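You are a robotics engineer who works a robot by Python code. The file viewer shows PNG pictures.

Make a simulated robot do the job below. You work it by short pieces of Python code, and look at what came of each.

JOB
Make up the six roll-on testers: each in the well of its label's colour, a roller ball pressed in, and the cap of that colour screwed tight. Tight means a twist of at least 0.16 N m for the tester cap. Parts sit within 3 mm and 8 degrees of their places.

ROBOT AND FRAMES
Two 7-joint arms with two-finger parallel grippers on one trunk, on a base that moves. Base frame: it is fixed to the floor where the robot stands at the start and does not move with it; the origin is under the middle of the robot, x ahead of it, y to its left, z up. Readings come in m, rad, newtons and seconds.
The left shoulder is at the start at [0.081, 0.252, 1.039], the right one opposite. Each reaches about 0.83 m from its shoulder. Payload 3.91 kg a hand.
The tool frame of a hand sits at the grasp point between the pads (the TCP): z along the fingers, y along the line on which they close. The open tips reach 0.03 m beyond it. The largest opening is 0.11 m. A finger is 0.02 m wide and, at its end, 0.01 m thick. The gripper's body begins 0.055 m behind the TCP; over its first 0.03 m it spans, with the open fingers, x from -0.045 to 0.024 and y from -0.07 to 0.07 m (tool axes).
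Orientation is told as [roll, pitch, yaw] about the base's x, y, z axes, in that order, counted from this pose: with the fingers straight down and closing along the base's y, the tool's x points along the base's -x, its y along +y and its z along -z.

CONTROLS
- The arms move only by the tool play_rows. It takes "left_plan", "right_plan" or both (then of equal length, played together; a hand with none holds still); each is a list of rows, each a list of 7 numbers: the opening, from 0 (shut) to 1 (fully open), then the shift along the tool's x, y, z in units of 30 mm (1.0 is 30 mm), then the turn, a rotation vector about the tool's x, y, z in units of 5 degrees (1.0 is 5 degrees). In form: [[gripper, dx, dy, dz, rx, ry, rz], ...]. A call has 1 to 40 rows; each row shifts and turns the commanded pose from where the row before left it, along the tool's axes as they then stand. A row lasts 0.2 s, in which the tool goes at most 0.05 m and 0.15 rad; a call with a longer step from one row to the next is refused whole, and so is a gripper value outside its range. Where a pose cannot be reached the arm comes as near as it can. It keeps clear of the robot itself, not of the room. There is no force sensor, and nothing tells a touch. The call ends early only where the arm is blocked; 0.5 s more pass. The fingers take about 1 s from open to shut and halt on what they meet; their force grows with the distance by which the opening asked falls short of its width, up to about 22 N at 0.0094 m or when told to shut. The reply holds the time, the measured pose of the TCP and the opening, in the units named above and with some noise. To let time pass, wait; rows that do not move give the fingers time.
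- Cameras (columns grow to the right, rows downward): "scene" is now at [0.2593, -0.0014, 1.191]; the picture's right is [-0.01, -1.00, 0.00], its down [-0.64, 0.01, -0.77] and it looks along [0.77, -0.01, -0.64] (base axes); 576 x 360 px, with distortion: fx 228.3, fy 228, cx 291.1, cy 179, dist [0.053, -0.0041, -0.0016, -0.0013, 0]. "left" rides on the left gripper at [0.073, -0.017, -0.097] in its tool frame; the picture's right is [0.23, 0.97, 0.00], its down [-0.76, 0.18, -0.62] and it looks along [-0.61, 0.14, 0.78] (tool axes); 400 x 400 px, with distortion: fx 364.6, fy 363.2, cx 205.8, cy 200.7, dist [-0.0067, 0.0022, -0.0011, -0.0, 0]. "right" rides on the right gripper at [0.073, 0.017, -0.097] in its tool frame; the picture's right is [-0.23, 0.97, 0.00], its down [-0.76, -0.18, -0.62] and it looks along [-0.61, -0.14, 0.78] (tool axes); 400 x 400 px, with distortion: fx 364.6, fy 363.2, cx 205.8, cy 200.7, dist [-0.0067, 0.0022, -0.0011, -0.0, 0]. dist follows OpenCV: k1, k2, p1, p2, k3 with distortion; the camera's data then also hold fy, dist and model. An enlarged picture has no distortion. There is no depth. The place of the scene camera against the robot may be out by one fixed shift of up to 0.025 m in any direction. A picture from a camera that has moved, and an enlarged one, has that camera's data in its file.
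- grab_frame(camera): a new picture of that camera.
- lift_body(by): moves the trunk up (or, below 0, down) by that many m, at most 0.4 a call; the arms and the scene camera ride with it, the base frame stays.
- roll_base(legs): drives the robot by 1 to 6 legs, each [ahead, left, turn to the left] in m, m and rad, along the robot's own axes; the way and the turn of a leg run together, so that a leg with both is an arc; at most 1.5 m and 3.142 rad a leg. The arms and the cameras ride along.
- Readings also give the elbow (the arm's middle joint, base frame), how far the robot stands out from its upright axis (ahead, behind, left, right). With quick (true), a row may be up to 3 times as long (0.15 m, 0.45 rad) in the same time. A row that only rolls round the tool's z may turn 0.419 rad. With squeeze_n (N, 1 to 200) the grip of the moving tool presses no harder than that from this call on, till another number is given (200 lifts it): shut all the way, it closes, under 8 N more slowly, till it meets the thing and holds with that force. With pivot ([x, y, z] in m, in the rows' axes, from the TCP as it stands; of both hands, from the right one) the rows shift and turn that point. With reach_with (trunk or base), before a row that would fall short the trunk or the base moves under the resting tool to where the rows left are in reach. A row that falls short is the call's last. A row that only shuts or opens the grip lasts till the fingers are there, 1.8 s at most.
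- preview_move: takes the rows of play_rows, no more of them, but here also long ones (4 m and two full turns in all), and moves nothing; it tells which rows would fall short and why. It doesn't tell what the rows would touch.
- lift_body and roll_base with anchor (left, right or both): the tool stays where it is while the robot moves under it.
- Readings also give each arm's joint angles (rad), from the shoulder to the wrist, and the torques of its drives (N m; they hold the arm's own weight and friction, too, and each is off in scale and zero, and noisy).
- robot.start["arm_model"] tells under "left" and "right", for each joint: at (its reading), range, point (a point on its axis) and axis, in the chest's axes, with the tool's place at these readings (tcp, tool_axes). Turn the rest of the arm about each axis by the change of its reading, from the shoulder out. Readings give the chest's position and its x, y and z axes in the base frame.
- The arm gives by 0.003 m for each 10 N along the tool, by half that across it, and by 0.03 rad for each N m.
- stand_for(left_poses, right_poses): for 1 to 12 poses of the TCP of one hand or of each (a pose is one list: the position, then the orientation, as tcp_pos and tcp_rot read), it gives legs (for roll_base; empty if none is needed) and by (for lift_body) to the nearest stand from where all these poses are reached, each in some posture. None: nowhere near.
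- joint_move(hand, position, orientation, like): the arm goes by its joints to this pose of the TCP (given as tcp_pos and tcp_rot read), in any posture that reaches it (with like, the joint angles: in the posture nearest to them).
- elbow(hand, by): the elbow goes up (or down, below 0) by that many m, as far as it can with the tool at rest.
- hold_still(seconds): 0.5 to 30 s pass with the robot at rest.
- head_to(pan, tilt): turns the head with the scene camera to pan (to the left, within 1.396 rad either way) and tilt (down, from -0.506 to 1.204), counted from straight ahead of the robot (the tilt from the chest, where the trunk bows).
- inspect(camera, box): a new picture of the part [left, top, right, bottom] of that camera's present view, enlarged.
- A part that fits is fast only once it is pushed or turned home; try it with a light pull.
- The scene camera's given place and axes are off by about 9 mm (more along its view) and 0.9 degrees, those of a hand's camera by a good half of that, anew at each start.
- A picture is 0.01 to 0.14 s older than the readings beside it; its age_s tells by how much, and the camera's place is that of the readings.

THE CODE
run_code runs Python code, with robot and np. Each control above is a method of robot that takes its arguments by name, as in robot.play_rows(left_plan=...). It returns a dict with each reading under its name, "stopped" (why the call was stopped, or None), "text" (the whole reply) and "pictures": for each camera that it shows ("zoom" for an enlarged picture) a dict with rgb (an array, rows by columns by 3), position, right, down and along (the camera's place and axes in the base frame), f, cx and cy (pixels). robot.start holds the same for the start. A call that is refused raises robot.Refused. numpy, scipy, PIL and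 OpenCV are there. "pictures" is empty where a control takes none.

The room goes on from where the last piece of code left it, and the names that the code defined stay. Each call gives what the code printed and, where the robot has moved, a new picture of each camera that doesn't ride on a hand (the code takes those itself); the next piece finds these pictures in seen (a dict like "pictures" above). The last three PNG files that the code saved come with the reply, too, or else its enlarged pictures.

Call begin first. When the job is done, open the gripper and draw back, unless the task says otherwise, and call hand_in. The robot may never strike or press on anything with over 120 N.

Request:
begin()

```text
The code runs in /workdir/runs/start0.
clock: 0.0
left_tcp_pos: [0.3737, 0.2149, 1.0426]
left_tcp_rot: [0.0, 0.0, 0.001]
left_grip_width: 0.1099
left_joint angles: [2.309, 0.841, -1.061, 2.164, 2.039, -2.011, 1.457]
left_joint torques: [12.67, -1.41, 6.48, -2.08, 0.02, -0.04, -0.03]
left_elbow: [0.3183, 0.4823, 1.0889]
right_tcp_pos: [0.3996, -0.1631, 1.0994]
right_tcp_rot: [0.001, -0.002, 0.001]
right_grip_width: 0.1099
right_joint angles: [2.506, 0.646, -1.173, 1.923, -1.054, 2.011, -1.688]
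right_joint torques: [10.35, -1.13, 4.2, -3.35, -0.08, 0.05, -0.03]
right_elbow: [0.3414, -0.4331, 1.1456]
trunk travel left (down, up): [-0.3, 0.214]
robot x, y, heading: [0.0013, 0.0007, -0.001]
stands out: [0.449, 0.316, 0.558, 0.503]
chest position: [0.0647, 0.0003, 1.0504]
chest axes: [[0.8328, 0.0, -0.5536], [0.0, 1.0, 0.0], [0.5536, 0.0, 0.8328]]
head pan, tilt: [-0.012, 0.696]
at 0 s; pictures: scene
```

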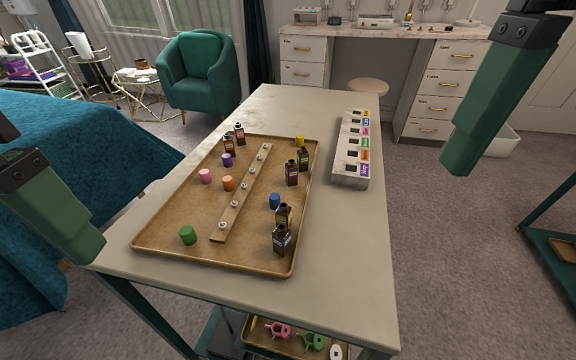

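```python
import json
print(robot.start.keys())
print(robot.start['text'])
print(robot.start['arm_model'])
p=robot.start['pictures']['scene']
print({k:v for k,v in p.items() if k!='rgb'})
r=robot.inspect(camera='scene',box=[120,110,340,290])
print(r['text'])
r=robot.inspect(camera='scene',box=[300,95,400,200])
print({k:(v if k!='rgb' else v.shape) for k,v in r['pictures']['zoom'].items()})
print([m for m in dir(robot) if not m.startswith('_')])
```

```text
dict_keys(['stopped', 'text', 'clock', 'left_tcp_pos', 'left_tcp_rot', 'left_grip_width', 'left_joint angles', 'left_joint torques', 'left_elbow', 'right_tcp_pos', 'right_tcp_rot', 'right_grip_width', 'right_joint angles', 'right_joint torques', 'right_elbow', 'trunk travel left (down, up)', 'robot x, y, heading', 'stands out', 'chest position', 'chest axes', 'head pan, tilt', 'pictures', 'arm_model'])
clock: 0.0
left_tcp_pos: [0.3737, 0.2149, 1.0426]
left_tcp_rot: [0.0, 0.0, 0.001]
left_grip_width: 0.1099
left_joint angles: [2.309, 0.841, -1.061, 2.164, 2.039, -2.011, 1.457]
left_joint torques: [12.67, -1.41, 6.48, -2.08, 0.02, -0.04, -0.03]
left_elbow: [0.3183, 0.4823, 1.0889]
right_tcp_pos: [0.3996, -0.1631, 1.0994]
right_tcp_rot: [0.001, -0.002, 0.001]
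right_grip_width: 0.1099
right_joint angles: [2.506, 0.646, -1.173, 1.923, -1.054, 2.011, -1.688]
right_joint torques: [10.35, -1.13, 4.2, -3.35, -0.08, 0.05, -0.03]
right_elbow: [0.3414, -0.4331, 1.1456]
trunk travel left (down, up): [-0.3, 0.214]
robot x, y, heading: [0.0013, 0.0007, -0.001]
stands out: [0.449, 0.316, 0.558, 0.503]
chest position: [0.0647, 0.0003, 1.0504]
chest axes: [[0.8328, 0.0, -0.5536], [0.0, 1.0, 0.0], [0.5536, 0.0, 0.8328]]
head pan, tilt: [-0.012, 0.696]
{'left': {'at': [2.30907, 0.8416, -1.06046, 2.16403, 2.03889, -2.0101, 1.45665], 'range': [[-1.15192, 2.96706], [-0.40143, 2.56563], [-2.56563, 2.56563], [0.03491, 2.51327], [-2.86234, 2.86234], [-2.00713, 2.00713], [-3.00197, 3.00197]], 'point': [[0.02, 0.182, 0.0], [0.02, 0.252, 0.0], [0.0692, 0.3264, 0.0448], [0.1886, 0.4827, 0.1732], [0.1888, 0.4031, 0.2383], [0.1576, 0.2154, 0.3243], [0.1881, 0.2153, 0.2785]], 'axis': [[0.0, -1.0, 0.0], [-0.673, 0.0, 0.7396], [-0.4928, -0.7457, -0.4485], [0.8567, -0.3254, -0.4003], [0.149, 0.8989, -0.412], [-0.8273, -0.1148, -0.5499], [-0.5536, 0.0003, 0.8328]], 'slides': [False, False, False, False, False, False, False], 'tcp': [0.2628, 0.2153, 0.1661], 'tool_axes': [[-0.8328, -0.001, -0.5536], [-0.0007, 1.0, -0.0008], [0.5536, -0.0003, -0.8328]]}, 'right': {'at': [2.50559, 0.64507, -1.17304, 1.92283, -1.0547, 2.00992, -1.68826], 'range': [[-1.15192, 2.96706], [-0.40143, 2.56563], [-2.56563, 2.56563], [0.03491, 2.51327], [-2.86234, 2.86234], [-2.00713, 2.00713], [-3.00197, 3.00197]], 'point': [[0.02, -0.182, 0.0], [0.02, -0.252, 0.0], [0.0674, -0.312, 0.0642], [0.1785, -0.43, 0.2342], [0.1776, -0.351, 0.2999], [0.1468, -0.1632, 0.3861], [0.1773, -0.1632, 0.3403]], 'axis': [[0.0, -1.0, 0.0], [0.8045, 0.0, -0.594], [0.4746, -0.6013, 0.6428], [-0.88, -0.3095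, 0.3602], [-0.1471, 0.8988, 0.4129], [-0.8271, 0.1172, -0.5497], [0.5536, 0.0001, -0.8328]], 'slides': [False, False, False, False, False, False, False], 'tcp': [0.252, -0.1632, 0.2279], 'tool_axes': [[-0.8328, 0.0, -0.5536], [0.0, 1.0, 0.0001], [0.5536, 0.0001, -0.8328]]}}
{'position': array([ 0.2593, -0.0014,  1.191 ]), 'right': array([-0.0122, -0.9999,  0.    ]), 'down': array([-0.6417,  0.0078, -0.7669]), 'along': array([ 0.7668, -0.0093, -0.6418]), 'f': 228.3, 'cx': 291.1, 'cy': 179.0, 'fy': 228.0, 'dist': array([ 0.053 , -0.0041, -0.0016, -0.0013,  0.    ]), 'model': 'radial', 'age_s': 0.111}
2.01 times; it has an f, cx and cy of its own
{'position': array([ 0.2593, -0.0014,  1.191 ]), 'right': array([-0.0122, -0.9999,  0.    ]), 'down': array([-0.6417,  0.0078, -0.7669]), 'along': array([ 0.7668, -0.0093, -0.6418]), 'f': 783.7, 'cx': 87.6, 'cy': 286.1, 'age_s': 0.111, 'rgb': (358, 576, 3)}
['Refused', 'start']
at 0 s; pictures: 002_zoom.png, 003_zoom.png
```

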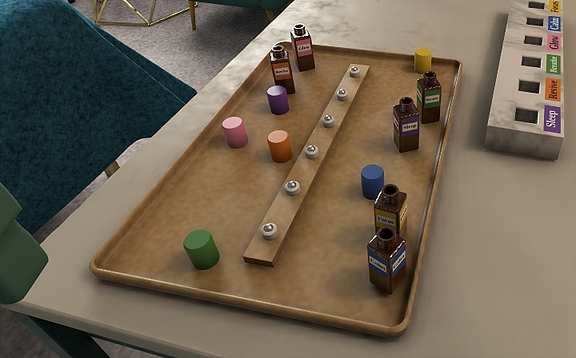

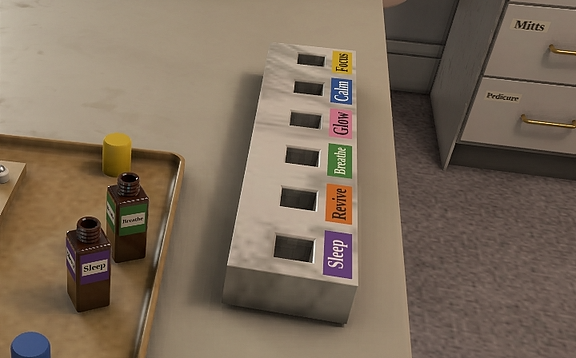

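```python
import cv2, time
from PIL import Image
from scipy.spatial.transform import Rotation as Rot
np.set_printoptions(precision=4,suppress=True,linewidth=150)
def save(img,name,scale=1):
    im=Image.fromarray(np.asarray(img).astype(np.uint8))
    if scale!=1: im=im.resize((int(im.width*scale),int(im.height*scale)),Image.LANCZOS)
    im.save(name)
r=robot.grab_frame(camera='left'); print(r.keys()); print(r['text']); L=r['pictures']['left']
r=robot.grab_frame(camera='right'); Rr=r['pictures']['right']
print({k:v for k,v in L.items() if k!='rgb'})
print({k:v for k,v in Rr.items() if k!='rgb'})
save(np.hstack([L['rgb'],Rr['rgb']]),'hands.png',1.5)
z1=robot.inspect(camera='scene',box=[230,190,326,262])['pictures']['zoom']
z2=robot.inspect(camera='scene',box=[190,115,286,195])['pictures']['zoom']
save(z1['rgb'],'z1.png',1.5);save(z2['rgb'],'z2.png',1.5)
```

```text
dict_keys(['stopped', 'text', 'taken', 'pictures'])
taken
{'position': array([0.302 , 0.1988, 1.1398]), 'right': array([-0.2282,  0.9736, -0.0013]), 'down': array([0.7607, 0.1792, 0.6238]), 'along': array([ 0.6075,  0.1414, -0.7815]), 'f': 364.6, 'cx': 205.8, 'cy': 200.7, 'fy': 363.2, 'dist': array([-0.0067,  0.0022, -0.0011, -0.    ,  0.    ]), 'model': 'radial', 'age_s': 0.13}
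{'position': array([ 0.3263, -0.1474,  1.1984]), 'right': array([0.2274, 0.9738, 0.0015]), 'down': array([ 0.7618, -0.1788,  0.6227]), 'along': array([ 0.6067, -0.1404, -0.7825]), 'f': 364.6, 'cx': 205.8, 'cy': 200.7, 'fy': 363.2, 'dist': array([-0.0067,  0.0022, -0.0011, -0.    ,  0.    ]), 'model': 'radial', 'age_s': 0.119}
at 0 s; pictures: hands.png, z1.png, z2.png
```

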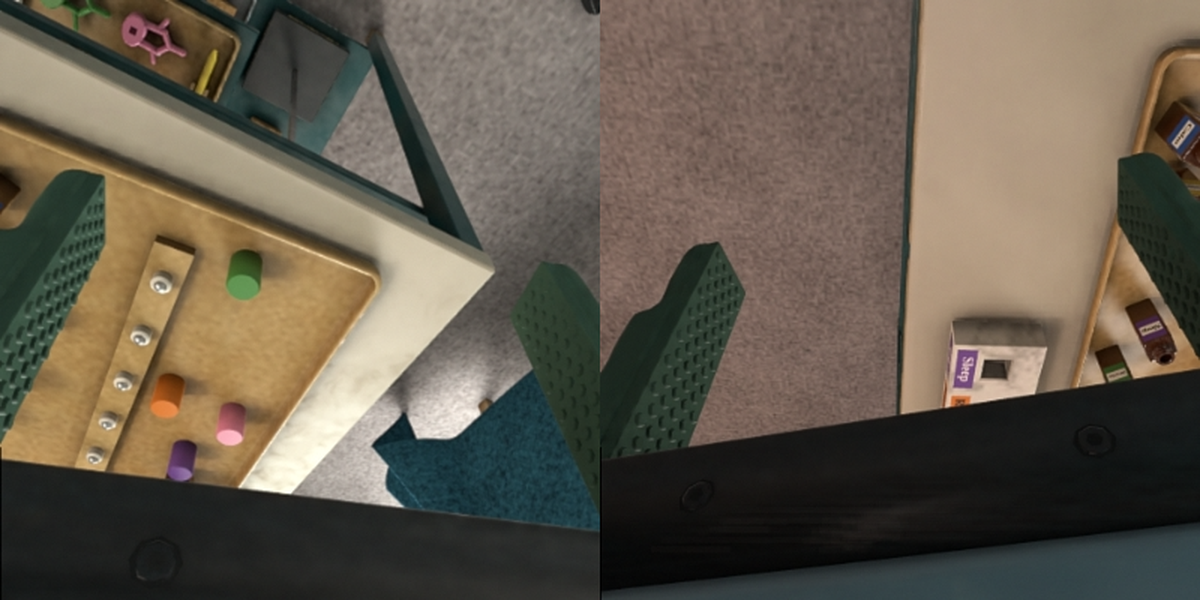

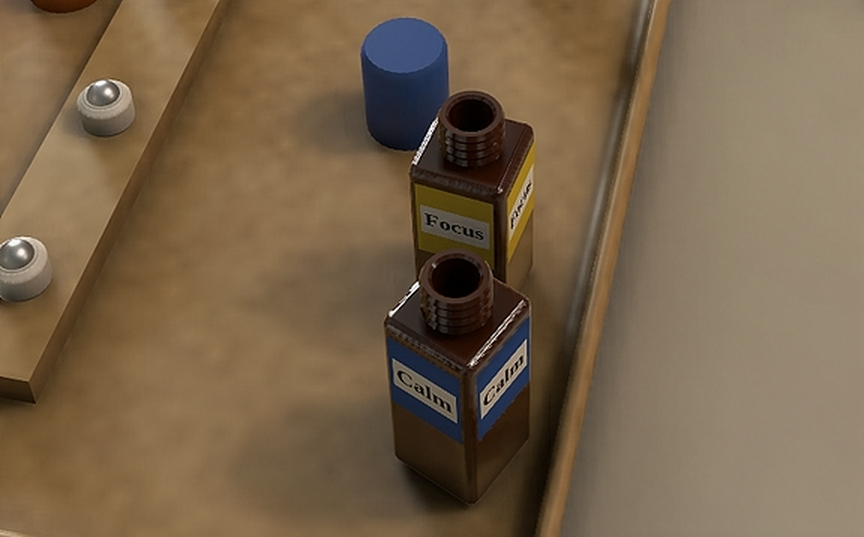

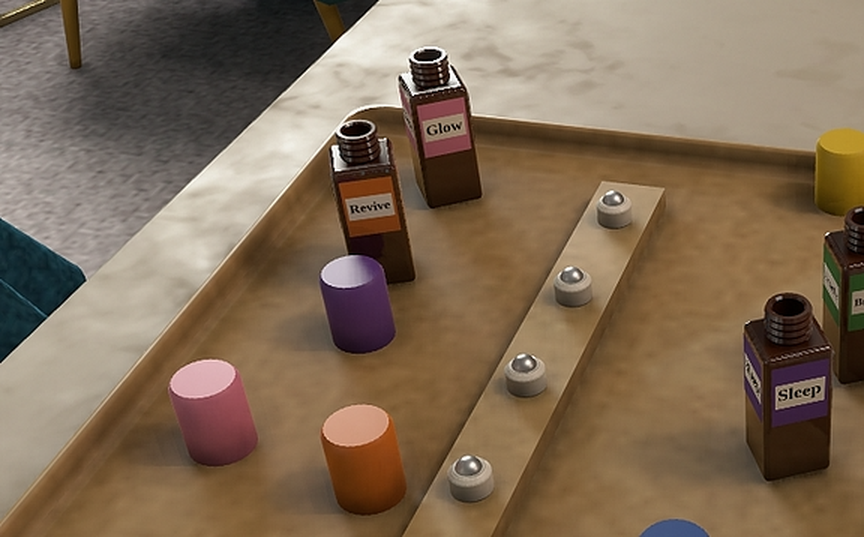

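```python
def Kof(p): return np.array([[p['f'],0,p['cx']],[0,p.get('fy',p['f']),p['cy']],[0,0,1.]])
def Rof(p):
    M=np.array([p['right'],p['down'],p['along']]).T
    U,S,Vt=np.linalg.svd(M); return U@Vt
def ray(p,uv):
    d=p.get('dist',None)
    x=cv2.undistortPoints(np.array([[uv]],float),Kof(p),None if d is None else np.array(d,float))[0,0]
    v=Rof(p)@np.array([x[0],x[1],1.]); return np.array(p['position']),v/np.linalg.norm(v)
def proj(p,X):
    X=np.atleast_2d(np.array(X,float)); Xc=(X-p['position'])@Rof(p)
    d=p.get('dist',None)
    return cv2.projectPoints(Xc,np.zeros(3),np.zeros(3),Kof(p),None if d is None else np.array(d,float))[0][:,0,:]
def onz(p,uv,z):
    o,v=ray(p,uv); return o+v*(z-o[2])/v[2]
def tri(obs):
    A=np.zeros((3,3));b=np.zeros(3);rs=[]
    for p,uv in obs:
        o,v=ray(p,uv);M=np.eye(3)-np.outer(v,v);A+=M;b+=M@o;rs.append((o,M))
    X=np.linalg.solve(A,b); return X,[round(float(np.linalg.norm(M@(X-o))),4) for o,M in rs]
S0=robot.start['pictures']['scene']
print('ball1',tri([(S0,(222,225)),(L,(162/1.5,284/1.5))]))
print('ball2',tri([(S0,(234.5,203)),(L,(141/1.5,337/1.5))]))
print('green',tri([(S0,(187.5,231)),(L,(243/1.5,285/1.5))]))
print('table corner',tri([(S0,(86,266)),(L,(494/1.5,268/1.5))]))
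print('well sleep',tri([(S0,(351.5,167.5)),(Rr,((995-600)/1.5,370/1.5))]))
print('sleep top',tri([(S0,(291,161)),(Rr,((1163-600)/1.5,357/1.5))]))
```

```text
ball1 (array([0.58  , 0.1447, 0.7941]), [0.0004, 0.0004])
ball2 (array([0.6463, 0.1301, 0.7914]), [0.0011, 0.0011])
green (array([0.5569, 0.2068, 0.8058]), [0.0007, 0.0007])
table corner (array([0.5368, 0.4271, 0.7304]), [0.0061, 0.0061])
well sleep (array([ 0.6839, -0.1501,  0.8638]), [0.0046, 0.0046])
sleep top (array([ 0.6937, -0.0092,  0.874 ]), [0.0071, 0.0071])
at 0 s; pictures: none, as the robot has not moved
```

```python
for n,uv in dict(tabNL=(86,266),tabFL=(262,84),tabFR=(378,95),tabR=(400,345),trayNL=(132,244),trayNR=(291,277),trayFR=(320,141),trayFL=(226,131)).items(): print(n,onz(S0,uv,0.77))
for n,uv in dict(w1=(351.5,167.5),w6=(356,115)).items(): print(n,onz(S0,uv,0.82))
views=[]
for pan,tilt in [(-0.7,0.7),(-1.39,0.8),(0.9,0.8),(0,1.2)]:
    r=robot.head_to(pan=pan,tilt=tilt)
    p=robot.grab_frame(camera='scene')['pictures']['scene']; views.append(p)
print(r['text'])
save(np.vstack([np.hstack([views[0]['rgb'],views[1]['rgb']]),np.hstack([views[2]['rgb'],views[3]['rgb']])]),'room.png',1.3)
r=robot.head_to(pan=0,tilt=0.7)
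```

```text
tabNL [0.5065 0.3875 0.77  ]
tabFL [1.5926 0.1448 0.77  ]
tabFR [ 1.4116 -0.4504  0.77  ]
tabR [ 0.3688 -0.1674  0.77  ]
trayNL [0.553  0.3285 0.77  ]
trayNR [ 0.4735 -0.0039  0.77  ]
trayFR [ 0.973  -0.1135  0.77  ]
trayFL [1.0495 0.2361 0.77  ]
w1 [ 0.7487 -0.1696  0.82  ]
w6 [ 1.0748 -0.2556  0.82  ]
clock: 7.0
left_tcp_pos: [0.3737, 0.2149, 1.0425]
left_tcp_rot: [0.0, 0.0, 0.001]
left_grip_width: 0.1099
left_joint angles: [2.309, 0.841, -1.061, 2.164, 2.039, -2.011, 1.457]
left_joint torques: [12.9, -1.28, 6.31, -2.06, 0.01, -0.02, -0.01]
left_elbow: [0.3183, 0.4823, 1.0889]
right_tcp_pos: [0.3996, -0.1631, 1.0994]
right_tcp_rot: [0.001, -0.002, 0.001]
right_grip_width: 0.1099
right_joint angles: [2.506, 0.646, -1.173, 1.923, -1.054, 2.011, -1.688]
right_joint torques: [10.77, -1.39, 4.65, -3.05, -0.03, 0.05, -0.02]
right_elbow: [0.3414, -0.4331, 1.1456]
trunk travel left (down, up): [-0.3, 0.214]
robot x, y, heading: [0.0013, 0.0007, -0.001]
stands out: [0.449, 0.316, 0.558, 0.503]
chest position: [0.0647, 0.0003, 1.0504]
chest axes: [[0.8328, 0.0, -0.5536], [0.0, 1.0, 0.0], [0.5536, 0.0, 0.8328]]
head pan, tilt: [0.117, 1.147]
cut short: leg 1
at 8 s; pictures: scene, room.png
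```

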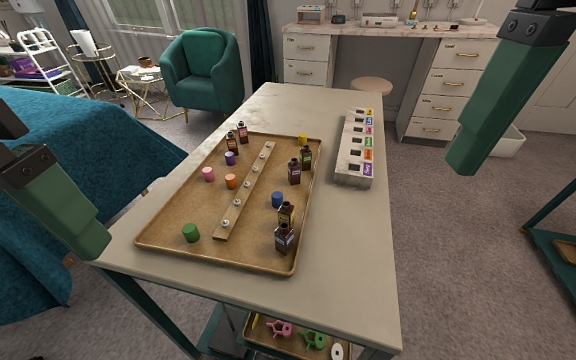

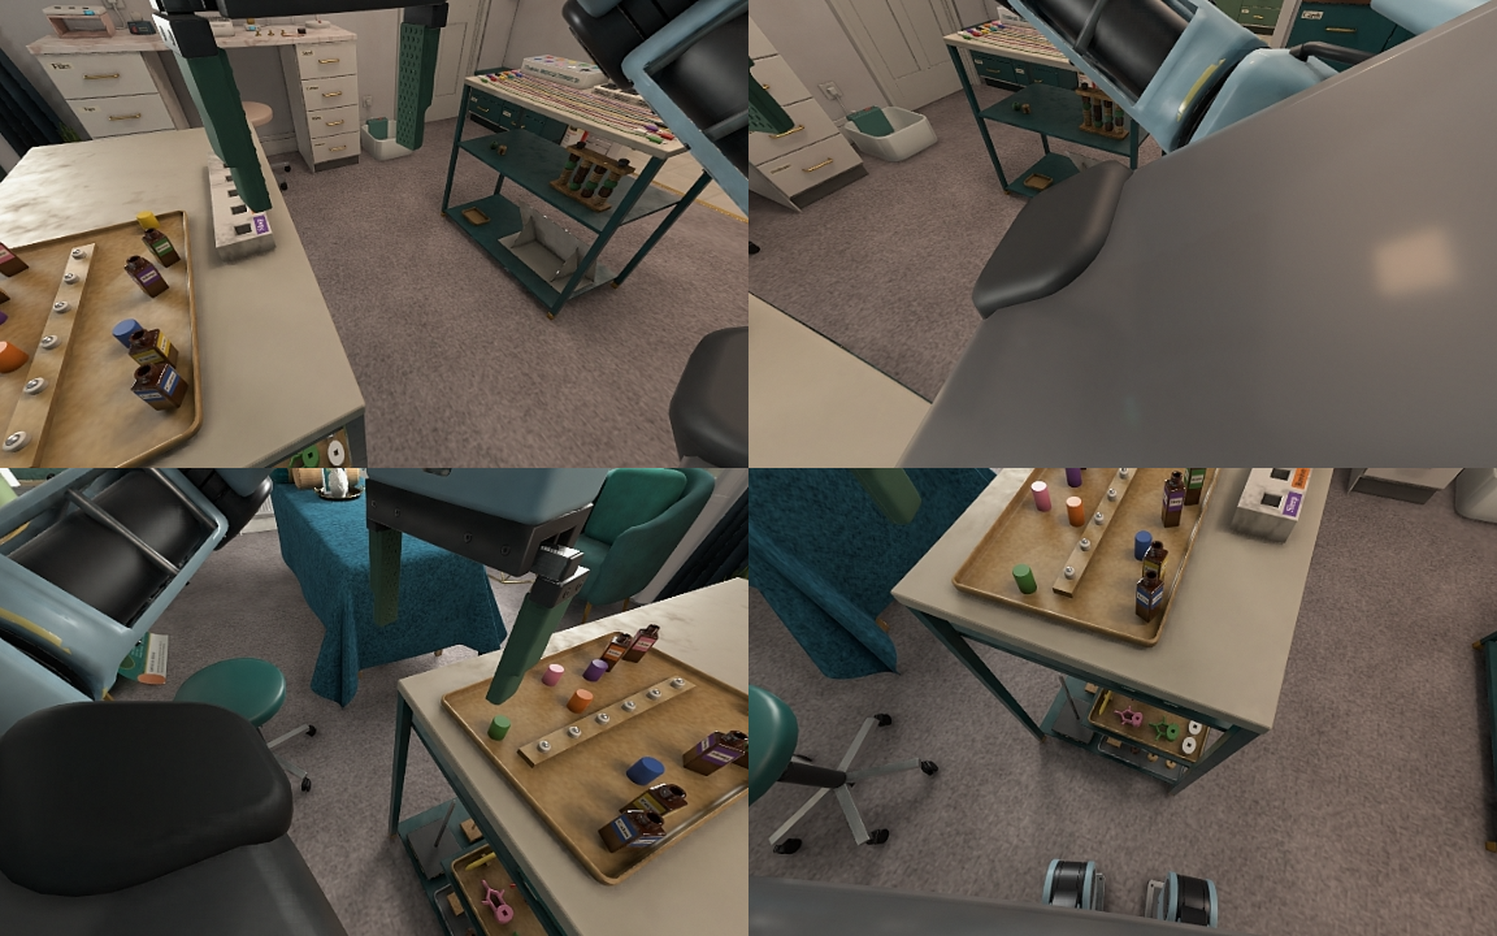

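```python
print(r['text'])
v=views[0]
for n,uv in dict(troll_near=(551,316),troll_far=(444,219),troll_near2=(615,288),desk1=(313,172),desk2=(360,163),bin=(385,160)).items(): print(n,onz(v,np.array(uv)/1.3,0.0))
for n,uv in dict(troll_top_near=(663,155),troll_top_far=(466,78)).items(): print(n,[onz(v,np.array(uv)/1.3,z) for z in (0.75,0.8,0.85)])
v=views[3]
for n,uv in dict(legR=(1172,795),legL=(1041,738),wheelL=(1068,860),wheelR=(1190,875),stool=(930,768),troll=(1490,848)).items(): print(n,onz(v,(np.array(uv)-[749,468])/1.3,0.0))
for n,uv in dict(cR=(1272,729),cL=(892,592)).items(): print(n,onz(v,(np.array(uv)-[749,468])/1.3,0.77))
print(tri([(views[0],(364/1.3,405/1.3)),(views[3],((1272-749)/1.3,(729-468)/1.3))]))
```

```text
clock: 8.3
left_tcp_pos: [0.3737, 0.2149, 1.0426]
left_tcp_rot: [0.0, 0.0, 0.001]
left_grip_width: 0.1099
left_joint angles: [2.309, 0.841, -1.061, 2.164, 2.039, -2.011, 1.457]
left_joint torques: [12.57, -1.67, 6.27, -2.18, 0.03, 0.02, -0.01]
left_elbow: [0.3183, 0.4823, 1.0889]
right_tcp_pos: [0.3996, -0.1631, 1.0994]
right_tcp_rot: [0.001, -0.002, 0.001]
right_grip_width: 0.1099
right_joint angles: [2.506, 0.646, -1.173, 1.923, -1.054, 2.011, -1.688]
right_joint torques: [10.29, -1.04, 5.05, -2.76, -0.06, 0.03, -0.01]
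right_elbow: [0.3414, -0.4331, 1.1456]
trunk travel left (down, up): [-0.3, 0.214]
robot x, y, heading: [0.0013, 0.0007, -0.001]
stands out: [0.449, 0.316, 0.558, 0.503]
chest position: [0.0647, 0.0003, 1.0504]
chest axes: [[0.8328, 0.0, -0.5536], [0.0, 1.0, 0.0], [0.5536, 0.0, 0.8328]]
head pan, tilt: [0.0, 0.702]
troll_near [ 0.3438 -1.2083  0.    ]
troll_far [ 1.1424 -1.4058  0.    ]
troll_near2 [ 0.225  -1.6091  0.    ]
desk1 [ 2.2472 -1.0746  0.    ]
desk2 [ 2.1278 -1.4657  0.    ]
bin [ 2.0318 -1.6673  0.    ]
troll_top_near [array([ 0.3436, -1.3396,  0.75  ]), array([ 0.331 , -1.1959,  0.8   ]), array([ 0.3183, -1.0523,  0.85  ])]
troll_top_far [array([ 1.3669, -1.6938,  0.75  ]), array([ 1.2382, -1.5099,  0.8   ]), array([ 1.1095, -1.3261,  0.85  ])]
legR [ 0.3739 -0.139   0.    ]
legL [0.5318 0.3929 0.    ]
wheelL [0.1248 0.199  0.    ]
wheelR [ 0.1295 -0.2107  0.    ]
stool [0.3709 0.7738 0.    ]
troll [ 0.3442 -1.1768  0.    ]
cR [ 0.3709 -0.1664  0.77  ]
cL [0.5346 0.4245 0.77  ]
(array([ 0.354 , -0.1508,  0.8048]), [0.0029, 0.0029])
at 8 s; pictures: none, as the robot has not moved
```

```python
def show(r,keys=('clock','stopped','robot x, y, heading','left_tcp_pos','left_tcp_rot','right_tcp_pos','right_tcp_rot','stands out','chest position')):
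    print({k:r.get(k) for k in keys})
r=robot.roll_base(legs=[[0,0,-0.7]]); show(r)
vs=[]
for pan,tilt in [(-0.75,0.75),(-0.5,1.1)]:
    r=robot.head_to(pan=pan,tilt=tilt)
    vs.append(robot.grab_frame(camera='scene')['pictures']['scene'])
save(np.hstack([vs[0]['rgb'],vs[1]['rgb']]),'room.png',1.3)
r=robot.head_to(pan=0,tilt=0.9)
```

```text
{'clock': 10.7, 'stopped': None, 'robot x, y, heading': [0.0009, -0.003, -0.708], 'left_tcp_pos': [0.4246, -0.0812, 1.0425], 'left_tcp_rot': [-0.002, 0.0, -0.707], 'right_tcp_pos': [0.1974, -0.3833, 1.1003], 'right_tcp_rot': [0.002, 0.001, -0.71], 'stands out': [0.449, 0.316, 0.558, 0.503], 'chest position': [0.048, -0.0399, 1.0491]}
at 15 s; pictures: scene, room.png
```

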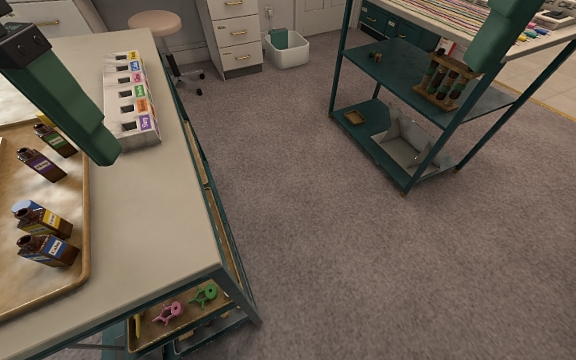

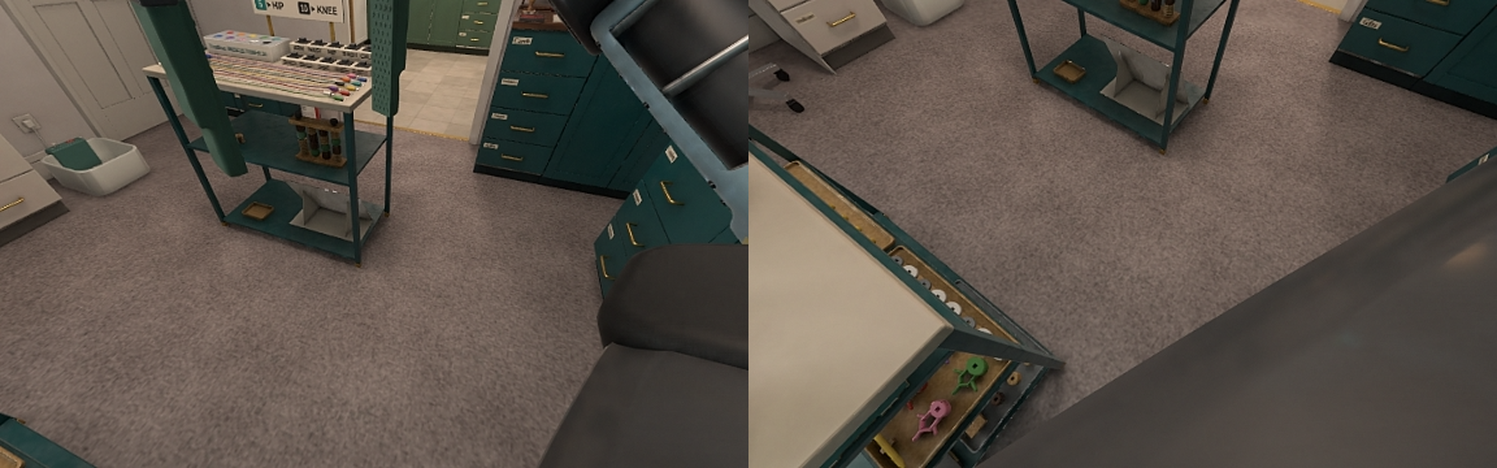

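```python
v=vs[0]
for n,uv in dict(troll=(360,265),trollfar=(226,224),cab1=(474,173),cab1b=(625,200),cab2=(603,300)).items(): print(n,onz(v,np.array(uv)/1.3,0.0))
for n,uv in dict(cab2top=(594,246),cab2top2=(640,185)).items(): print(n,[onz(v,np.array(uv)/1.3,z) for z in (0.3,0.5,0.7,0.8)])
v=vs[1]
for n,uv in dict(troll=(1163,153),leg=(1064,367),cab2=(1447,182)).items(): print(n,onz(v,(np.array(uv)-[749,0])/1.3,0.0))
print(tri([(vs[1],((952-749)/1.3,327/1.3)),(views[3],((1272-749)/1.3,(729-468)/1.3)),(seen['scene'],(222,264))]))
```

```text
troll [ 0.3305 -1.2078  0.    ]
trollfar [ 1.1702 -1.4396  0.    ]
cab1 [-0.3689 -2.1846  0.    ]
cab1b [-1.2734 -1.9404  0.    ]
cab2 [-0.816  -1.1255  0.    ]
cab2top [array([-0.6555, -1.162 ,  0.3   ]), array([-0.4796, -0.9455,  0.5   ]), array([-0.3038, -0.7291,  0.7   ]), array([-0.2159, -0.6209,  0.8   ])]
cab2top2 [array([-1.0494, -1.6398,  0.3   ]), array([-0.7845, -1.3154,  0.5   ]), array([-0.5197, -0.9909,  0.7   ]), array([-0.3873, -0.8287,  0.8   ])]
troll [ 0.3415 -1.2027  0.    ]
leg [ 0.367  -0.1453  0.    ]
cab2 [-0.912  -1.4725  0.    ]
(array([ 0.3572, -0.1561,  0.7856]), [0.0042, 0.0071, 0.0029])
at 15 s; pictures: none, as the robot has not moved
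```

```python
def leg_to(cur,tgt):
    x,y,h=cur; d=np.array(tgt[:2])-[x,y]
    return [float(d[0]*np.cos(h)+d[1]*np.sin(h)),float(-d[0]*np.sin(h)+d[1]*np.cos(h)),0.0]
C=np.array([0.36,-0.16]); a=np.radians(-15); U=np.array([np.cos(a),np.sin(a)]); V=np.array([-np.sin(a),np.cos(a)])
H=np.radians(75)
r=robot.roll_base(legs=[[0,0,float(H+0.708)]]); show(r)
r=robot.roll_base(legs=[leg_to(r['robot x, y, heading'],C-0.33*U-0.43*V)]); show(r)
r=robot.head_to(pan=-0.9,tilt=1.0)
```

```text
{'clock': 19.8, 'stopped': None, 'robot x, y, heading': [0.0001, -0.002, 1.298], 'left_tcp_pos': [-0.1057, 0.4193, 1.0425], 'left_tcp_rot': [-0.002, 0.0, 1.295], 'right_tcp_pos': [0.265, 0.3425, 1.1007], 'right_tcp_rot': [0.001, 0.0, 1.297], 'stands out': [0.449, 0.316, 0.558, 0.503], 'chest position': [0.0167, 0.0605, 1.05]}
{'clock': 22.8, 'stopped': None, 'robot x, y, heading': [-0.0709, -0.4867, 1.295], 'left_tcp_pos': [-0.1761, -0.0656, 1.0419], 'left_tcp_rot': [0.0, 0.0, 1.295], 'right_tcp_pos': [0.1972, -0.145, 1.0995], 'right_tcp_rot': [0.001, 0.0, 1.295], 'stands out': [0.449, 0.315, 0.558, 0.503], 'chest position': [-0.0519, -0.4228, 1.0491]}
at 24 s; pictures: scene
```

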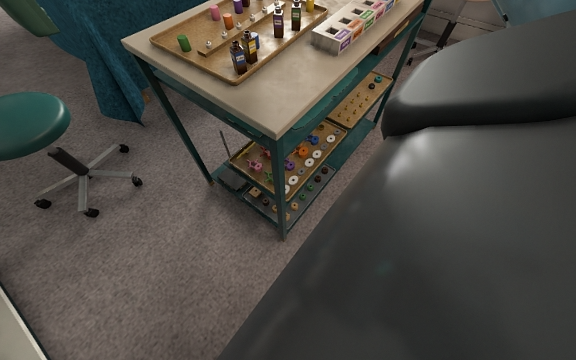

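```python
r=robot.roll_base(legs=[leg_to(r['robot x, y, heading'],C+0.42*U-0.40*V)]); show(r)
r=robot.head_to(pan=0,tilt=1.15)
v=robot.grab_frame(camera='scene')['pictures']['scene']; save(v['rgb'],'a.png',2)
r=robot.head_to(pan=0,tilt=0.8); print(r['text'])
```

```text
{'clock': 31.5, 'stopped': None, 'robot x, y, heading': [0.6665, -0.6513, 1.292], 'left_tcp_pos': [0.5603, -0.2331, 1.0425], 'left_tcp_rot': [0.0, 0.0, 1.295], 'right_tcp_pos': [0.9316, -0.3131, 1.1008], 'right_tcp_rot': [0.001, 0.0, 1.295], 'stands out': [0.449, 0.316, 0.558, 0.502], 'chest position': [0.682, -0.5913, 1.0488]}
clock: 34.3
left_tcp_pos: [0.5597, -0.2343, 1.0434]
left_tcp_rot: [0.0, 0.0, 1.295]
left_grip_width: 0.1099
left_joint angles: [2.309, 0.841, -1.061, 2.164, 2.039, -2.011, 1.457]
left_joint torques: [12.77, -1.47, 6.05, -1.93, 0.02, -0.03, -0.02]
left_elbow: [0.2859, -0.217, 1.0875]
right_tcp_pos: [0.9314, -0.3136, 1.1003]
right_tcp_rot: [0.001, 0.0, 1.295]
right_grip_width: 0.1099
right_joint angles: [2.506, 0.646, -1.173, 1.923, -1.054, 2.011, -1.688]
right_joint torques: [10.79, -1.07, 4.93, -3.24, -0.11, 0.04, 0.02]
right_elbow: [1.1739, -0.4403, 1.146]
trunk travel left (down, up): [-0.3, 0.214]
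robot x, y, heading: [0.6667, -0.6513, 1.292]
stands out: [0.449, 0.316, 0.558, 0.503]
chest position: [0.6828, -0.5928, 1.0498]
chest axes: [[0.2268, 0.8013, -0.5536], [-0.9622, 0.2723, 0.0], [0.1507, 0.5327, 0.8328]]
head pan, tilt: [0.0, 0.801]
at 34 s; pictures: scene, a.png
```

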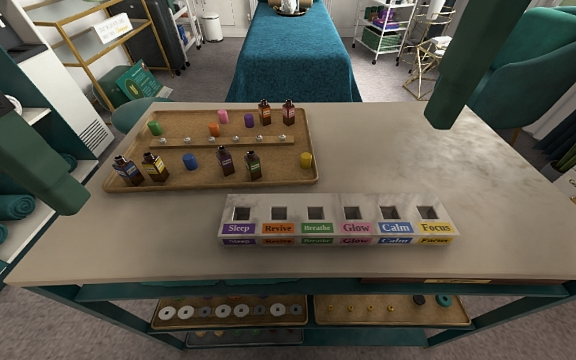

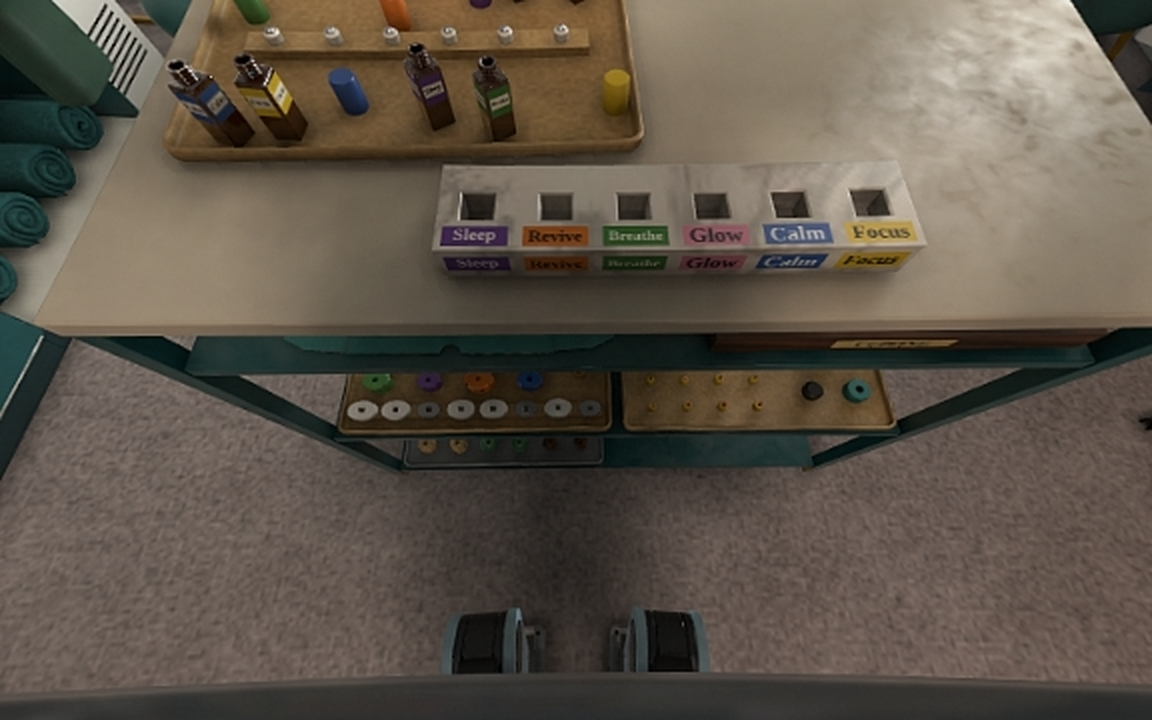

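```python
S1=seen['scene']
H0=1.295
RW=Rot.from_euler('z',H0).as_matrix(); OW=np.array([0.6665,-0.6513,0])
def toW(X): return (np.array(X)-OW)@RW
def frW(X): return np.array(X)@RW.T+OW
pts=dict(b1=((222,225),(163,139)),b2=((234.5,203),(187.5,138.5)),b6=((264.5,146),(283.5,137.5)),green=((187.5,231),(153,123.5)),yellow=((299.5,137),(307,154)),w1=((351.5,167.5),(242,213)),w6=((356,115),(428.5,212)),calm=((281,229),(118.5,158.5)),glow=((238,123),(288.5,100.5)))
for n,(a_,b_) in pts.items():
    X,e=tri([(S0,a_),(S1,b_)]); print(n,toW(X),e)
print(toW(onz(S1,(300,279),0.785)),toW(onz(S1,(10,281),0.785)),toW(onz(S1,(570,278),0.785)))
for n,uv in dict(wh=(240,306),wh2=(335,305)).items(): print(n,[toW(onz(v,uv,z)) for z in (0,0.1,0.2,0.3)])
z1=robot.inspect(camera='scene',box=[100,90,330,200])['pictures']['zoom']; save(z1['rgb'],'z1.png',2)
z2=robot.inspect(camera='scene',box=[210,180,340,260])['pictures']['zoom']; save(z2['rgb'],'z2.png',2)
```

```text
b1 [0.7251 0.3218 0.829 ] [0.0029, 0.0029]
b2 [0.7269 0.2617 0.8305] [0.0024, 0.0024]
b6 [0.7449 0.02   0.8258] [0.0006, 0.0006]
green [0.7725 0.3592 0.8424] [0.0033, 0.0033]
yellow [ 0.6522 -0.0353  0.8431] [0.0025, 0.0025]
w1 [0.4884 0.0874 0.8459] [0.0007, 0.0007]
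w6 [ 0.4944 -0.2444  0.8394] [0.0021, 0.0021]
calm [0.596  0.3373 0.877 ] [0.0019, 0.0019]
glow [0.8277 0.0073 0.8842] [0.0005, 0.0005]
[ 0.398  -0.0148  0.785 ] [0.4039 0.4483 0.785 ] [ 0.4079 -0.4514  0.785 ]
wh [array([0.1236, 0.222 , 0.    ]), array([0.1318, 0.2026, 0.1   ]), array([0.14  , 0.1833, 0.2   ]), array([0.1482, 0.164 , 0.3   ])]
wh2 [array([ 0.1266, -0.1917,  0.    ]), array([ 0.1346, -0.175 ,  0.1   ]), array([ 0.1425, -0.1583,  0.2   ]), array([ 0.1504, -0.1415,  0.3   ])]
at 34 s; pictures: z1.png, z2.png
```

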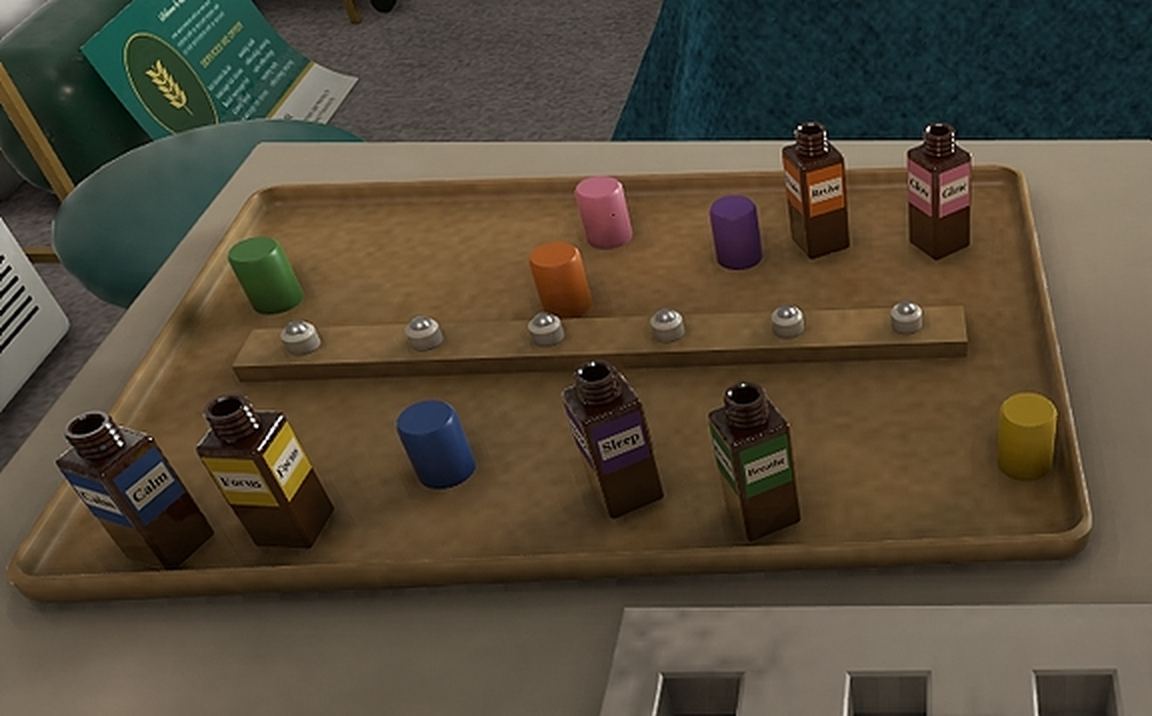

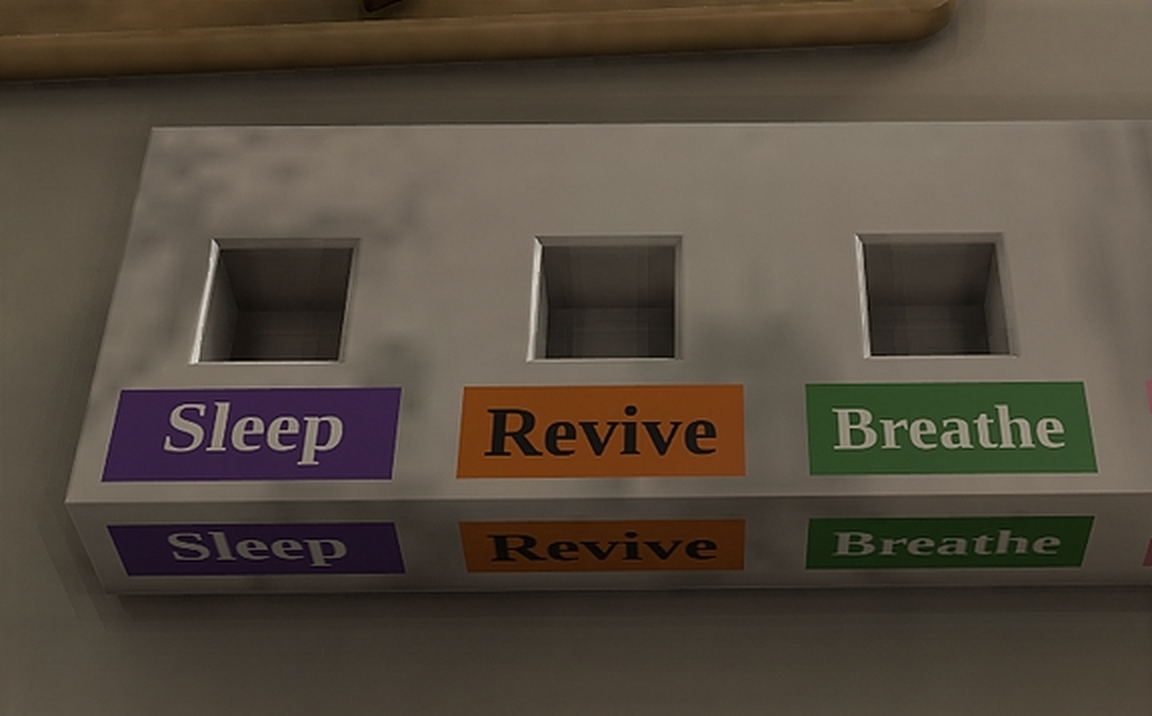

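```python
from scipy.optimize import least_squares
AM=robot.start['arm_model']
def fk(hand,q,full=False):
    m=AM[hand]; R=np.eye(3); t=np.zeros(3); pts=[];axs=[]
    for i in range(7):
        ax=np.array(m['axis'][i]); ax=ax/np.linalg.norm(ax); p=np.array(m['point'][i])
        pts.append(R@p+t); axs.append(R@ax)
        Ri=Rot.from_rotvec(ax*(q[i]-m['at'][i])).as_matrix()
        t=R@(p-Ri@p)+t; R=R@Ri
    P=R@np.array(m['tcp'])+t; Rt=R@np.array(m['tool_axes']).T
    return (P,Rt,np.array(pts),np.array(axs)) if full else (P,Rt)
R0=np.diag([-1.,1,-1])
def rpy2R(rpy): return Rot.from_euler('xyz',rpy).as_matrix()@R0
def R2rpy(R): return Rot.from_matrix(R@R0).as_euler('xyz')
for h in ('left','right'):
    P,Rt=fk(h,r[h+'_joint angles']); Cx=np.array(r['chest axes']).T
    print(Cx@P+r['chest position'],r[h+'_tcp_pos'],R2rpy(Cx@Rt),r[h+'_tcp_rot'])
def ik(hand,P,Rt,q0,w=0.002):
    rg=np.array(AM[hand]['range'])
    def f(q):
        p,R=fk(hand,q); return np.r_[p-P,0.2*Rot.from_matrix(R@Rt.T).as_rotvec(),w*(q-q0)*0.1]
    s=least_squares(f,np.clip(q0,rg[:,0]+1e-3,rg[:,1]-1e-3),bounds=(rg[:,0],rg[:,1]),max_nfev=60)
    return s.x,np.linalg.norm(s.fun[:6])
CH=np.array(robot.start['chest axes']).T; CP=np.array([0.063,0,1.05])
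q0=np.array(r['left_joint angles'])
tg=dict(w1=(0.49,0.087,0.9),w6=(0.49,-0.244,0.9),w6hi=(0.49,-0.244,0.98),calm=(0.6,0.337,0.88),green=(0.77,0.36,0.85),glow=(0.83,0.007,0.88),glowhi=(0.83,0.007,0.96),pink=(0.81,0.18,0.85),yellow=(0.65,-0.035,0.85))
for st in [(0.14,-0.15,0),(0.14,-0.15,0.08),(0.16,-0.1,0.05)]:
    print(st)
    for n,t in tg.items():
        P=CH.T@(np.array(t)-st-CP); q,e=ik('left',P,CH.T@R0,q0); print('  ',n,q.round(2),round(e,4))
poses=[list(frW(t))+[0,0,H0] for t in tg.values()]
print(robot.stand_for(left_poses=[[float(x) for x in p] for p in poses])['text'])
```

```text
[ 0.5603 -0.2352  1.0425] [0.5597, -0.2343, 1.0434] [0.001  0.0007 1.2958] [0.0, 0.0, 1.295]
[ 0.9318 -0.3142  1.1002] [0.9314, -0.3136, 1.1003] [-0.0007  0.0003  1.2943] [0.001, 0.0, 1.295]
(0.14, -0.15, 0)
   w1 [ 2.01  1.05 -1.21  2.45  1.71 -1.78  1.4 ] 0.0
   w6 [ 2.16 -0.05 -1.42  1.81  1.61 -1.71  1.87] 0.0
   w6hi [ 2.38 -0.05 -1.37  1.74  1.83 -1.71  1.83] 0.0
   calm [ 2.01  1.4  -1.31  1.79  1.57 -1.69  0.39] 0.0
   green [ 2.05  0.84 -1.32  0.85  1.41 -1.65 -0.  ] 0.0
   glow [ 2.16  0.2  -1.45  0.74  1.48 -1.66  0.54] 0.0
   glowhi [ 2.31  0.15 -1.47  0.62  1.56 -1.76  0.48] 0.0
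   pink [ 2.06  0.58 -1.34  0.96  1.4  -1.66  0.36] 0.0
   yellow [ 2.03  0.52 -1.4   1.77  1.48 -1.69  1.23] 0.0
(0.14, -0.15, 0.08)
   w1 [ 1.86  1.08 -1.36  2.46  1.44 -1.65  1.36] 0.0
   w6 [ 2.   -0.04 -1.53  1.82  1.43 -1.66  1.85] 0.0
   w6hi [ 2.16 -0.05 -1.42  1.81  1.61 -1.71  1.87] 0.0
   calm [ 1.88  1.39 -1.41  1.78  1.5  -1.48  0.39] 0.0
   green [ 1.9   0.81 -1.28  0.8   1.37 -1.52 -0.03] 0.0
   glow [ 2.06  0.19 -1.52  0.73  1.48 -1.52  0.53] 0.0
   glowhi [ 2.16  0.2  -1.45  0.74  1.48 -1.66  0.54] 0.0
   pink [ 1.91  0.56 -1.29  0.92  1.32 -1.55  0.33] 0.0
   yellow [ 1.91  0.52 -1.49  1.74  1.36 -1.57  1.21] 0.0
(0.16, -0.1, 0.05)
   w1 [ 1.92  0.88 -1.31  2.5   1.54 -1.73  1.6 ] 0.0
   w6 [ 2.09 -0.2  -1.52  1.7   1.52 -1.64  1.89] 0.0
   w6hi [ 2.3  -0.2  -1.44  1.67  1.72 -1.66  1.88] 0.0
   calm [ 1.93  1.4  -1.37  1.97  1.52 -1.56  0.56] 0.0
   green [ 1.94  0.91 -1.34  1.14  1.42 -1.57  0.21] 0.0
   glow [ 2.07  0.16 -1.44  0.85  1.43 -1.6   0.68] 0.0
   glowhi [ 2.17  0.14 -1.34  0.82  1.42 -1.75  0.66] 0.0
   pink [ 1.92  0.57 -1.28  1.13  1.32 -1.63  0.52] 0.0
   yellow [ 1.96  0.41 -1.48  1.76  1.4  -1.62  1.34] 0.0
legs: [[0.075, 0.0, 0.0], [0.0, 0.0, -0.524]]
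by: -0.1
at 34 s; pictures: scene
```

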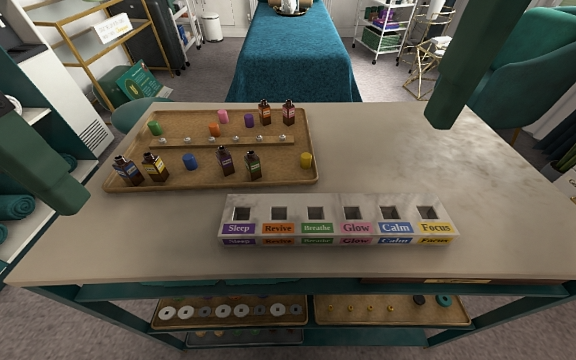

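```python
LAST={'r':r}
def rd(t=0.5):
    r=robot.hold_still(seconds=t); LAST['r']=r; return r
def pose(hand,r=None):
    r=r or LAST['r']
    return toW(r[hand+'_tcp_pos']), RW.T@rpy2R(r[hand+'_tcp_rot'])
def Rdown(yaw=0,pitch=0,roll=0): return rpy2R(np.radians([roll,pitch,yaw]))
GRIP={'left':1.0,'right':1.0}
def rows_between(P0,Ra,P1,Rb,g,step=0.03,rstep=0.12,nmin=1):
    rv=Rot.from_matrix(Ra.T@Rb).as_rotvec()
    n=int(max(nmin,np.ceil(np.linalg.norm(P1-P0)/step),np.ceil(np.linalg.norm(rv)/rstep)))
    rows=[];R=Ra.copy();dR=Rot.from_rotvec(rv/n).as_matrix()
    for i in range(n):
        d=R.T@(P1-P0)/n
        rows.append([float(g)]+[float(x) for x in d/0.03]+[float(x) for x in np.degrees(rv/n)/5]); R=R@dR
    return rows
def play(hand,rows,**kw):
    for i in range(0,len(rows),40):
        r=robot.play_rows(**{hand+'_plan':rows[i:i+40]},**kw); LAST['r']=r
        if r['stopped']: print('STOPPED',r['stopped']); break
    return r
def rep(hand='left',r=None):
    r=r or LAST['r']; P,R=pose(hand,r)
    print(hand,'P',P,'rpy',np.degrees(R2rpy(R)).round(2),'w',r[hand+'_grip_width'],'q',r[hand+'_joint angles'],'t',r['clock'])
r=rd(); rep('left');rep('right')
P,R=pose('right')
r=play('right',rows_between(P,R,np.array([0.33,-0.40,1.05]),Rdown(0),1.0,step=0.04)); print(r['text']); print(r['pictures'].keys())
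rep('right')
r=robot.roll_base(legs=[[0.13,-0.11,0]]); show(r)
for i in range(6):
    r=rd(); print(r['left_tcp_pos'],r['left_tcp_rot'],r['left_joint angles'],r['robot x, y, heading'],r['chest position'],r['left_joint torques'])
```

```text
left P [0.3722 0.2163 1.0434] rpy [0. 0. 0.] w 0.1099 q [2.309, 0.841, -1.061, 2.164, 2.039, -2.011, 1.457] t 34.8
right P [ 0.3971 -0.1629  1.1003] rpy [ 0.06  0.   -0.  ] w 0.1099 q [2.506, 0.646, -1.173, 1.923, -1.054, 2.011, -1.688] t 34.8
clock: 36.7
left_tcp_pos: [0.5595, -0.234, 1.0431]
left_tcp_rot: [0.0, 0.0, 1.295]
left_grip_width: 0.1099
left_joint angles: [2.307, 0.843, -1.061, 2.164, 2.037, -2.009, 1.456]
left_joint torques: [13.13, -1.6, 6.4, -2.25, 0.08, -0.05, -0.07]
left_elbow: [0.2859, -0.217, 1.0875]
right_tcp_pos: [1.1249, -0.432, 1.0527]
right_tcp_rot: [0.001, 0.0, 1.295]
right_grip_width: 0.1099
right_joint angles: [2.918, 1.4, -1.674, 2.169, -1.065, 2.016, -2.262]
right_joint torques: [5.38, -8.36, 4.49, -2.93, -0.07, 0.1, 0.08]
right_elbow: [1.2571, -0.6699, 1.0987]
right hand out of reach, approached as far as the arm can: row 7 (row 7: joint 1, 6 at its end (1 is at the shoulder); short by 0.019 m and 0.0 rad)
right joints allow a turn about the tool's z of: [5.236, -0.698]
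trunk travel left (down, up): [-0.3, 0.214]
robot x, y, heading: [0.6667, -0.6512, 1.292]
stands out: [0.424, 0.315, 0.558, 0.643]
chest position: [0.6829, -0.5909, 1.0501]
chest axes: [[0.2269, 0.8015, -0.5533], [-0.9622, 0.2723, -0.0002], [0.1505, 0.5325, 0.833]]
head pan, tilt: [0.0, 0.801]
dict_keys([])
right P [ 0.3358 -0.3814  1.0527] rpy [ 0.06  0.   -0.  ] w 0.1099 q [2.918, 1.4, -1.674, 2.169, -1.065, 2.016, -2.262] t 36.7
{'clock': 38.7, 'stopped': None, 'robot x, y, heading': [0.8078, -0.5548, 1.294], 'left_tcp_pos': [0.7016, -0.1393, 1.0437], 'left_tcp_rot': [0.0, 0.0, 1.295], 'right_tcp_pos': [1.2663, -0.3369, 1.0518], 'right_tcp_rot': [0.001, 0.0, 1.295], 'stands out': [0.424, 0.315, 0.557, 0.644], 'chest position': [0.825, -0.4968, 1.0499]}
[0.7015, -0.1394, 1.0437] [0.0, 0.0, 1.295] [2.307, 0.841, -1.061, 2.164, 2.037, -2.009, 1.456] [0.8081, -0.5546, 1.294] [0.8249, -0.4968, 1.0499] [12.76, -1.75, 6.31, -2.2, 0.03, -0.03, -0.04]
[0.7015, -0.1394, 1.0438] [0.0, 0.0, 1.295] [2.307, 0.841, -1.061, 2.164, 2.037, -2.009, 1.456] [0.8081, -0.5546, 1.294] [0.8249, -0.4968, 1.0499] [12.78, -1.56, 6.39, -2.09, 0.01, 0.02, -0.02]
[0.7015, -0.1394, 1.0438] [0.0, 0.0, 1.295] [2.307, 0.841, -1.061, 2.164, 2.037, -2.009, 1.456] [0.8081, -0.5546, 1.294] [0.8249, -0.4968, 1.0499] [12.65, -1.48, 6.35, -2.09, 0.01, -0.03, -0.04]
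[0.7015, -0.1394, 1.0438] [0.0, 0.0, 1.295] [2.307, 0.841, -1.061, 2.164, 2.037, -2.009, 1.456] [0.8081, -0.5546, 1.294] [0.8249, -0.4968, 1.0499] [12.59, -1.22, 6.28, -2.27, 0.02, -0.02, 0.01]
[0.7015, -0.1394, 1.0438] [0.0, 0.0, 1.295] [2.307, 0.841, -1.061, 2.164, 2.037, -2.009, 1.456] [0.8081, -0.5546, 1.294] [0.8249, -0.4968, 1.0499] [12.87, -1.26, 6.18, -2.2, 0.05, -0.01, -0.02]
[0.7015, -0.1394, 1.0438] [0.0, 0.0, 1.295] [2.307, 0.841, -1.061, 2.164, 2.037, -2.009, 1.456] [0.8081, -0.5546, 1.294] [0.8249, -0.4968, 1.0499] [12.78, -1.51, 6.35, -2.35, 0.0, -0.02, -0.06]
at 42 s; pictures: scene
```

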